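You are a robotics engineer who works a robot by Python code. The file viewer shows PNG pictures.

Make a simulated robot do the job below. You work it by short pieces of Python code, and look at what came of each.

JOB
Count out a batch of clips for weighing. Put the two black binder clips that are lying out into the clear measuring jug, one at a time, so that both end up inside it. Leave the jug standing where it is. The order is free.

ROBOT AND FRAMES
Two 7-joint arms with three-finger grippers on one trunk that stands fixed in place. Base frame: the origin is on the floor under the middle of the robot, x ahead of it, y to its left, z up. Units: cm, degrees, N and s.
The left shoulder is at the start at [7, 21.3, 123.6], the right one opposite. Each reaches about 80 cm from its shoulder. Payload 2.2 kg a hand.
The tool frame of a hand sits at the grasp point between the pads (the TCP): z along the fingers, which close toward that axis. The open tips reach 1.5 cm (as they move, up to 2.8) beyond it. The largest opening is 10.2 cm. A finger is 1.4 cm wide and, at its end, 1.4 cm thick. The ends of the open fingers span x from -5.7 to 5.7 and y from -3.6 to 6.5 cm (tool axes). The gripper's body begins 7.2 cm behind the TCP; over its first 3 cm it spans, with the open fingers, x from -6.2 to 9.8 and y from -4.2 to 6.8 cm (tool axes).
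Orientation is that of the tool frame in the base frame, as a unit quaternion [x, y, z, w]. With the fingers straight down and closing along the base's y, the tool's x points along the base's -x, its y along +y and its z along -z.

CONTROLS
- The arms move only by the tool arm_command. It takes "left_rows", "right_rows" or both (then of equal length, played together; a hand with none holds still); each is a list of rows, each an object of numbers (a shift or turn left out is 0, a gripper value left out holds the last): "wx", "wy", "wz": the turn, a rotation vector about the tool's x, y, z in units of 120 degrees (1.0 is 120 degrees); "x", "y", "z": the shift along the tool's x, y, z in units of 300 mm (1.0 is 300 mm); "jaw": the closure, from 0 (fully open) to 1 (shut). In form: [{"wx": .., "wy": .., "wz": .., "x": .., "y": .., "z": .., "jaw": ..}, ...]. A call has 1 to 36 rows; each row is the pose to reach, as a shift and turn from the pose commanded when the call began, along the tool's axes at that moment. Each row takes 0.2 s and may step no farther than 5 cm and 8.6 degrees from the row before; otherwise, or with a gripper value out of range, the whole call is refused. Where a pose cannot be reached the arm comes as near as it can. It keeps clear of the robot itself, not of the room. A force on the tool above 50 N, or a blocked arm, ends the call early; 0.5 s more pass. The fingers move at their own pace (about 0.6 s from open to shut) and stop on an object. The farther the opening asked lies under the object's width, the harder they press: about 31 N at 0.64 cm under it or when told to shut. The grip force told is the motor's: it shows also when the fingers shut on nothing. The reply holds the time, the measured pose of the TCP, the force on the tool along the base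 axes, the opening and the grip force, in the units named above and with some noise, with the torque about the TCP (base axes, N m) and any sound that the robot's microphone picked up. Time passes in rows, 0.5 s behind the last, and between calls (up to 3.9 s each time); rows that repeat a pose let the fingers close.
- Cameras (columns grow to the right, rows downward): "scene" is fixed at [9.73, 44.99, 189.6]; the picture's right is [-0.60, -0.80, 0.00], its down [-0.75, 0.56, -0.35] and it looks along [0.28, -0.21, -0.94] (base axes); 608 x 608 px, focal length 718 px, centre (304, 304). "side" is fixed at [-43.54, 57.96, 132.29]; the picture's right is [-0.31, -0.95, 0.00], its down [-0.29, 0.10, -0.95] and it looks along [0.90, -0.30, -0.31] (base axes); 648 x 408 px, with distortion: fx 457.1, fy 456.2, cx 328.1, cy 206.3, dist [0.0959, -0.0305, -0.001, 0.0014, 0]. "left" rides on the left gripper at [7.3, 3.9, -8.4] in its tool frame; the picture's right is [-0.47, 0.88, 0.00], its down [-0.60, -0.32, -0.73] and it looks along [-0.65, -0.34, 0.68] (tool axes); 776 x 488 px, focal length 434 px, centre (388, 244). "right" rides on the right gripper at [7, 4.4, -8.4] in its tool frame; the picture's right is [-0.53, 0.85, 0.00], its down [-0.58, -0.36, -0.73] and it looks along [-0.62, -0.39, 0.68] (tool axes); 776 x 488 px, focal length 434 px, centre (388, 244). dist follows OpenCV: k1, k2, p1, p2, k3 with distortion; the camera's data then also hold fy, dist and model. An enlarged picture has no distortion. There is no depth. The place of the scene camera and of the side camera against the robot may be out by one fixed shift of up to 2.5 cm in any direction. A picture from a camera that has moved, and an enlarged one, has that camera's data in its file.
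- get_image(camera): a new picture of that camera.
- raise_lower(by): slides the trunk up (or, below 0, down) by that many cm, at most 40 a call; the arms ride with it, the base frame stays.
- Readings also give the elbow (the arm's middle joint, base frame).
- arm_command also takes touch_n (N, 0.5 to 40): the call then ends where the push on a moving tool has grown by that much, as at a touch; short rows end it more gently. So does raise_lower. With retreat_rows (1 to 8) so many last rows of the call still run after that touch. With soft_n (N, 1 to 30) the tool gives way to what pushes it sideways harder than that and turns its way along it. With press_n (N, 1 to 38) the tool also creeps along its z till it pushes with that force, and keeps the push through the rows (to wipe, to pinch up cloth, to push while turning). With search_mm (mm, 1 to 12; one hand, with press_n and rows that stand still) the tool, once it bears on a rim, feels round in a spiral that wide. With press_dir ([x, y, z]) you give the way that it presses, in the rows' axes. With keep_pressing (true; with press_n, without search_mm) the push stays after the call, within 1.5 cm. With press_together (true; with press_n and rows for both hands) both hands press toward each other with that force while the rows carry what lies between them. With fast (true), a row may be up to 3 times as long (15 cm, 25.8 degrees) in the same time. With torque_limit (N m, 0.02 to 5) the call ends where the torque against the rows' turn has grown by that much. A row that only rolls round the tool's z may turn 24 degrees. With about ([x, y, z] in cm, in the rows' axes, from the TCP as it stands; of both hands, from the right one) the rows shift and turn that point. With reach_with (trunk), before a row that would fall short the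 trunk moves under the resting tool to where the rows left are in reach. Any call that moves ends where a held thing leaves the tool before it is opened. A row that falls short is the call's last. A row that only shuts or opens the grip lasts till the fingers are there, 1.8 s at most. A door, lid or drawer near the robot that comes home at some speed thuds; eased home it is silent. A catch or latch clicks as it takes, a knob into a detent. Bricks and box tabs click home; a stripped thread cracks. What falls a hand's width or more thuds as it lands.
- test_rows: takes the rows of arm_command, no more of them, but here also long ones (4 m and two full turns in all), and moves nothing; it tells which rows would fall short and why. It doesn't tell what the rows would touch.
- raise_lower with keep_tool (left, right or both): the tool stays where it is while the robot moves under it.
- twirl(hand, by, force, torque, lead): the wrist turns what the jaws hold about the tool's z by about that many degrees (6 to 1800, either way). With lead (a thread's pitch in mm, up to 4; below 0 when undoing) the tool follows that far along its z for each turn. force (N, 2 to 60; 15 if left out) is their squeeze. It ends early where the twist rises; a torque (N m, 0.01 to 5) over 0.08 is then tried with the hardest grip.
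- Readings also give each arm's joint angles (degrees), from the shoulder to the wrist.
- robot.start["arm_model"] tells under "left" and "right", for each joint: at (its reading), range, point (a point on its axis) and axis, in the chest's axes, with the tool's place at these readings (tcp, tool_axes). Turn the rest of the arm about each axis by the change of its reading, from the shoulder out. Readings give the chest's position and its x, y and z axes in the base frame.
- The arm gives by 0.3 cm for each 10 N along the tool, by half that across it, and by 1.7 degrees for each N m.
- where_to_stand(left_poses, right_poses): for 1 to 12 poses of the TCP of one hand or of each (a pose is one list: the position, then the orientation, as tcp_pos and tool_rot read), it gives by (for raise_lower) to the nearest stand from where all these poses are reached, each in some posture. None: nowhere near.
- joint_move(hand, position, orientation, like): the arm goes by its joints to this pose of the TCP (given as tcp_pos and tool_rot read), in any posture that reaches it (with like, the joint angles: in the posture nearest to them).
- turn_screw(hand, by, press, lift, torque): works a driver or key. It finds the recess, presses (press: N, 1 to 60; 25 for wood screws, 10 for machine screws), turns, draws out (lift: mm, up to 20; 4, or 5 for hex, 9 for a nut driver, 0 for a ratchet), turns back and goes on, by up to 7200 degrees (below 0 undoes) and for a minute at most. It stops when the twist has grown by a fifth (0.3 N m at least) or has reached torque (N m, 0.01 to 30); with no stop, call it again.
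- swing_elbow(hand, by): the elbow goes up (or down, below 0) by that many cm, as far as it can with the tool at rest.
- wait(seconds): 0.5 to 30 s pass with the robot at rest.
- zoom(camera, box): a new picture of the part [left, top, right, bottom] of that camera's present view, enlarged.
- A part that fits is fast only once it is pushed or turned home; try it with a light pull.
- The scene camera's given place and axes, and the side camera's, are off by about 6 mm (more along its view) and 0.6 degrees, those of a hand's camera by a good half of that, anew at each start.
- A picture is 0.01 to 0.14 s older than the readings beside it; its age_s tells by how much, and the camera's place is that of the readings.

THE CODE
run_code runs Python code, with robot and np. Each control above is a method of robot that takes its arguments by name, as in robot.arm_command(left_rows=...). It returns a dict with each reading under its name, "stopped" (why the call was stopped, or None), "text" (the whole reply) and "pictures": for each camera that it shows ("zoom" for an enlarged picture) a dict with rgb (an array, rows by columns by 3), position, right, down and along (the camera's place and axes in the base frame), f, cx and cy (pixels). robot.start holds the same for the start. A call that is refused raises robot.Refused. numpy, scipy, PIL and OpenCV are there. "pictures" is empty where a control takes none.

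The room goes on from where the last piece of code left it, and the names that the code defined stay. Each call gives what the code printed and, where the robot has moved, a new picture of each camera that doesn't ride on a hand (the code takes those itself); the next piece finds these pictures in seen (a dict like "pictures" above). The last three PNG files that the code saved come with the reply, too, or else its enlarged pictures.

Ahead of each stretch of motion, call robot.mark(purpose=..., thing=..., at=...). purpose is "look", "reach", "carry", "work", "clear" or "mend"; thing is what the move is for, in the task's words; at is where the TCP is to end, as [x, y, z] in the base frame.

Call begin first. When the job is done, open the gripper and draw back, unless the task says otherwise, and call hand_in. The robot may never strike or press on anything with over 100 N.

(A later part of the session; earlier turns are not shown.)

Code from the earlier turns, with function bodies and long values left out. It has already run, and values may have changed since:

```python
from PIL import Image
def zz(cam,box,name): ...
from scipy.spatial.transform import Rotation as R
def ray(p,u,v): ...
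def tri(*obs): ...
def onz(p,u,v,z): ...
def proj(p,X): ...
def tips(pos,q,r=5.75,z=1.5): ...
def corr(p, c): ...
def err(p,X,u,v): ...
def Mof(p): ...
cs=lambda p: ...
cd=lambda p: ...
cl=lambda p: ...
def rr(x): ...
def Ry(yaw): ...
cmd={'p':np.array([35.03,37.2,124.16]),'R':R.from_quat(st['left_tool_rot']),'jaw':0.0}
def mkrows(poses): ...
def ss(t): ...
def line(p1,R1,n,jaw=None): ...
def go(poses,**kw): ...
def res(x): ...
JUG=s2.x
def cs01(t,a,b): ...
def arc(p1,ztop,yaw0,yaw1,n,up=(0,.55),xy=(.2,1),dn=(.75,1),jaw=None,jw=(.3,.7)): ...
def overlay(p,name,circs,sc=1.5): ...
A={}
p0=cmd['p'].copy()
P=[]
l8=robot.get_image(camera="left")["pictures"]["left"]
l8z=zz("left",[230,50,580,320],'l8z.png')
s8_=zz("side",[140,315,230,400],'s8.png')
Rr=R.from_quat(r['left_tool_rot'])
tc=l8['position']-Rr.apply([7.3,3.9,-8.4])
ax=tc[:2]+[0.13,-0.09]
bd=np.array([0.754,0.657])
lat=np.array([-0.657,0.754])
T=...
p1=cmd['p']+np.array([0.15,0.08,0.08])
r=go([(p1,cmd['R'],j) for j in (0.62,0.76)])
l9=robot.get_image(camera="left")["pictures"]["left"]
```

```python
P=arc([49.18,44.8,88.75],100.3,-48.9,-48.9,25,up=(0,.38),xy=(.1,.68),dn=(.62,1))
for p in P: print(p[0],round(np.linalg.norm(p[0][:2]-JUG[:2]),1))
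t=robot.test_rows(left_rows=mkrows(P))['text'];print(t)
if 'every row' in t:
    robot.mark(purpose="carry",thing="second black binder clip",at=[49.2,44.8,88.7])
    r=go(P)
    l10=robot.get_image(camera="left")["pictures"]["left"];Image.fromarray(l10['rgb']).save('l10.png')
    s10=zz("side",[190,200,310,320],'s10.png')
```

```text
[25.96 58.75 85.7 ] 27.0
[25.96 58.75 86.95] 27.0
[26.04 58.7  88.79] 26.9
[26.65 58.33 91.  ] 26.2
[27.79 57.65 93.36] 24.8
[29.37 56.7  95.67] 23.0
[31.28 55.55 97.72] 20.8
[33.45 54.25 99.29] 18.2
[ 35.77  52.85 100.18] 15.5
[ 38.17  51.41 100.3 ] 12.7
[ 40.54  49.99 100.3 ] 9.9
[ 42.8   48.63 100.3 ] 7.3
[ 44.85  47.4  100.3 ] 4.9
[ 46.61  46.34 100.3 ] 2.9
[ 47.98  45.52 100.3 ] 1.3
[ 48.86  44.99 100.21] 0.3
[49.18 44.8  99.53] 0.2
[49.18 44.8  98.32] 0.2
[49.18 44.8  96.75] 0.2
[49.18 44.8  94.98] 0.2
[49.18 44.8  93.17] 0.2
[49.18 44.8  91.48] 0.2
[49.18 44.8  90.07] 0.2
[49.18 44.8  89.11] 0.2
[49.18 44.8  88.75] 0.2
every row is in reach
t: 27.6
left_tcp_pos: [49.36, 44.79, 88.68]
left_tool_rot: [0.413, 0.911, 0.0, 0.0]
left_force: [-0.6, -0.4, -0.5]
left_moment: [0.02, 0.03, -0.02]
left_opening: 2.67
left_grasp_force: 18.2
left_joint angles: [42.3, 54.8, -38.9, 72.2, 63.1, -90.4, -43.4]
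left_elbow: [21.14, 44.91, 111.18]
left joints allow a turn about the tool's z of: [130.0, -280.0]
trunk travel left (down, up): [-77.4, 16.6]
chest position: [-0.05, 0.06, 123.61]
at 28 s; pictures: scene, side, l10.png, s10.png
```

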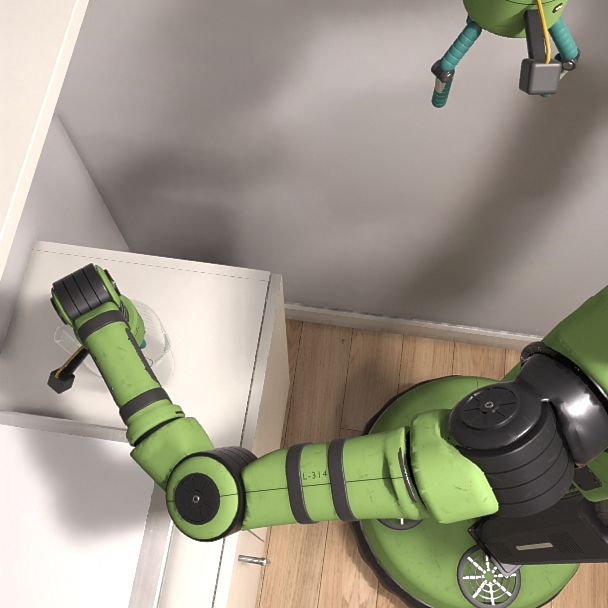

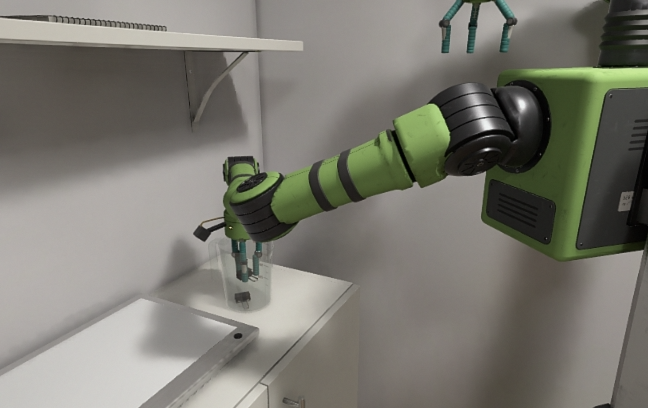

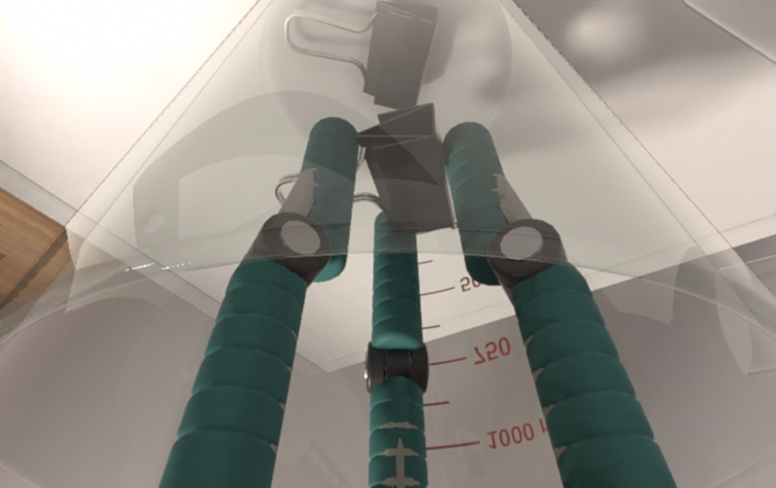

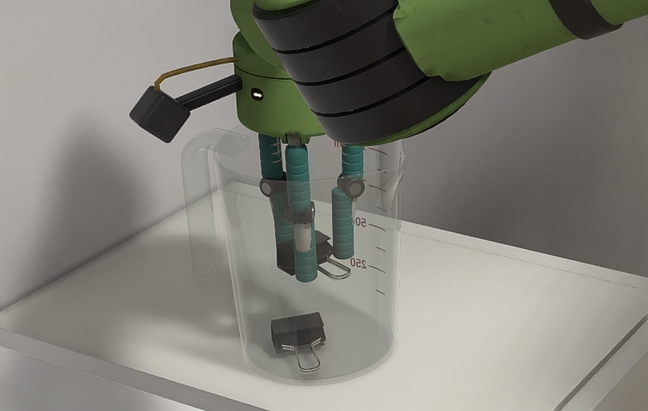

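```python
robot.mark(purpose="clear",thing="second black binder clip",at=[49.3,44.8,88.7])
r=go([(cmd['p'],cmd['R'],0.58)])
l11=robot.get_image(camera="left")["pictures"]["left"];Image.fromarray(l11['rgb']).save('l11.png')
s11=zz("side",[190,200,310,320],'s11.png')
```

```text
t: 28.2
left_tcp_pos: [49.36, 44.77, 88.66]
left_tool_rot: [0.413, 0.911, 0.001, 0.0]
left_force: [-0.3, -0.4, 0.3]
left_mean force: [-0.05, 0.05, -0.34]
left_moment: [-0.01, 0.02, -0.03]
left_opening: 4.08
left_grasp_force: 0.1
left_joint angles: [42.3, 54.8, -38.9, 72.3, 63.1, -90.4, -43.3]
left_elbow: [21.14, 44.91, 111.18]
left joints allow a turn about the tool's z of: [130.0, -280.0]
trunk travel left (down, up): [-77.4, 16.6]
chest position: [-0.06, 0.06, 123.61]
at 28 s; pictures: scene, side, l11.png, s11.png
```

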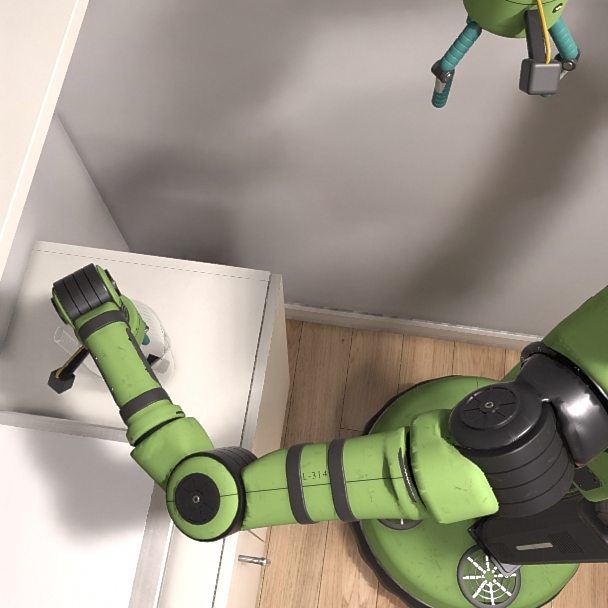

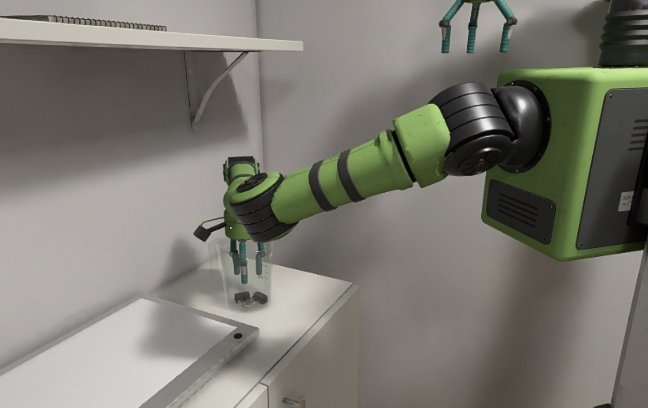

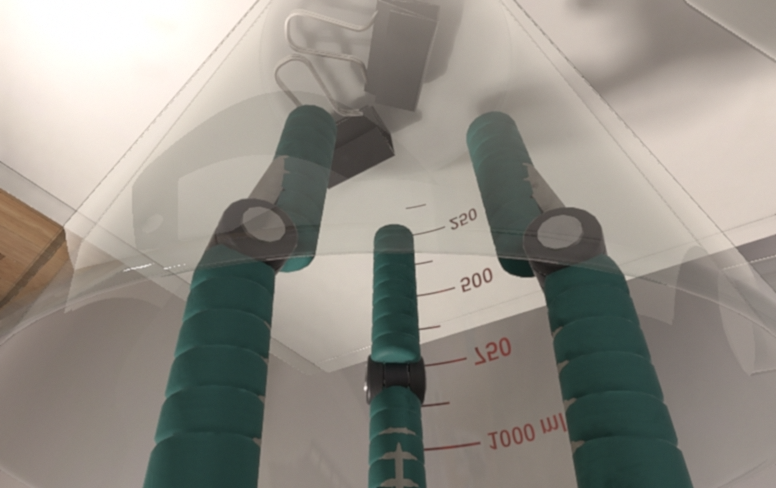

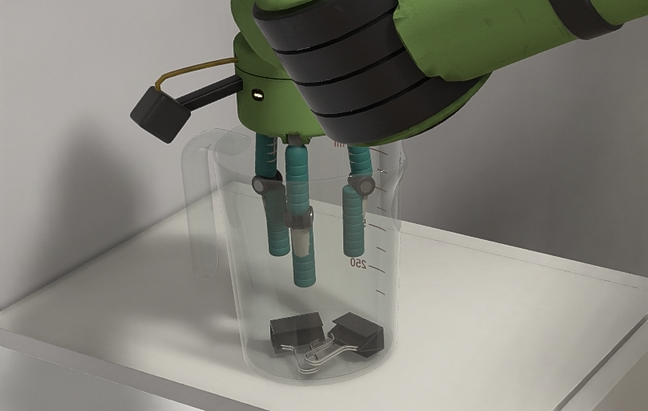

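```python
P=arc([31.0,46.0,105.0],100.3,-48.9,-48.9,17,up=(0,.46),xy=(.38,1),dn=(.6,1),jaw=0.0,jw=(.55,.95))
t=robot.test_rows(left_rows=mkrows(P))['text'];print(t)
if 'every row' in t:
    robot.mark(purpose="clear",thing="clear measuring jug",at=[31,46,105])
    r=go(P)
    f1=zz("side",[190,215,300,325],'f1.png')
    f2=zz("scene",[40,280,200,480],'f2.png')
```

```text
every row is in reach
t: 32.5
left_tcp_pos: [31.33, 46.14, 104.97]
left_tool_rot: [0.414, 0.91, -0.001, 0.001]
left_force: [0.2, 0.1, -0.6]
left_moment: [-0.01, -0.03, -0.03]
left_opening: 9.89
left_grasp_force: 0.0
left_joint angles: [32.1, 110.3, -40.3, 118.1, 102.4, -76.4, -34.4]
left_elbow: [4.27, 50.28, 132.53]
left joints allow a turn about the tool's z of: [140.0, -230.0]
trunk travel left (down, up): [-77.4, 16.6]
chest position: [-0.01, 0.04, 123.76]
at 32 s; pictures: scene, side, f1.png, f2.png
```

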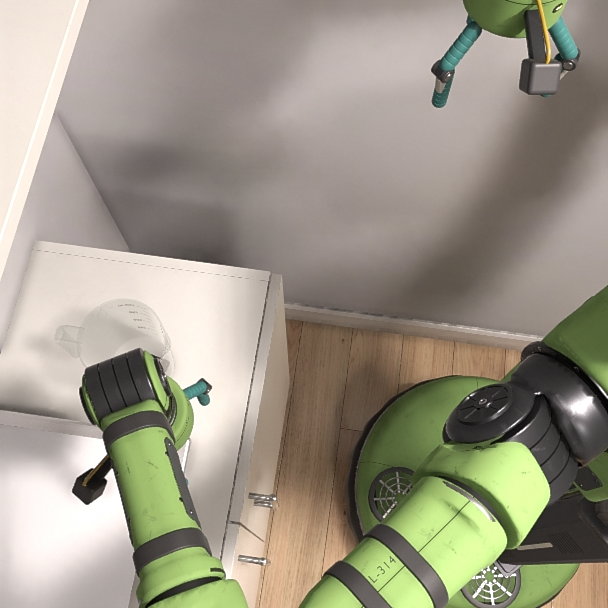

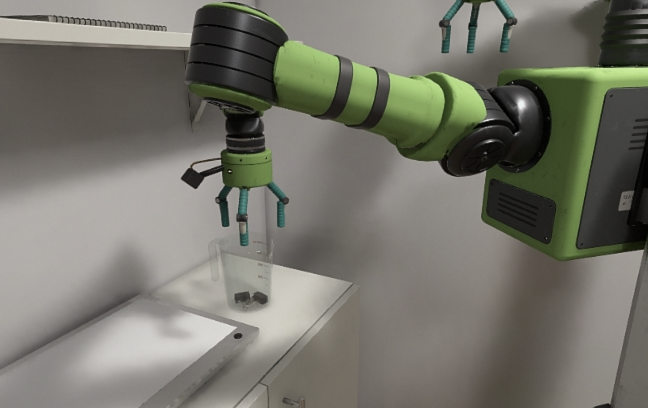

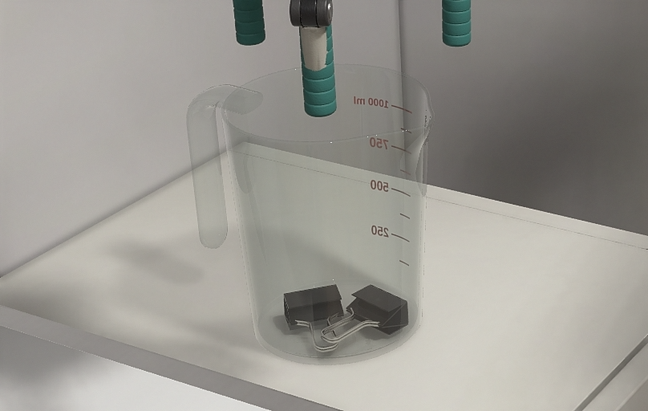

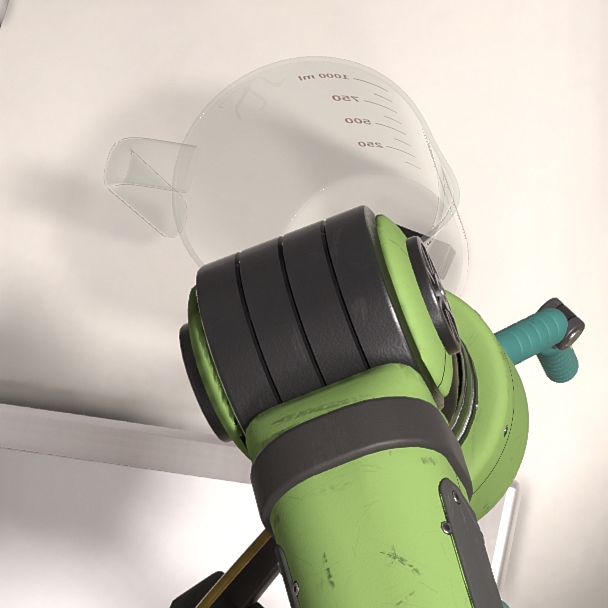

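Request:
hand_in()

```text
Handed in.
```

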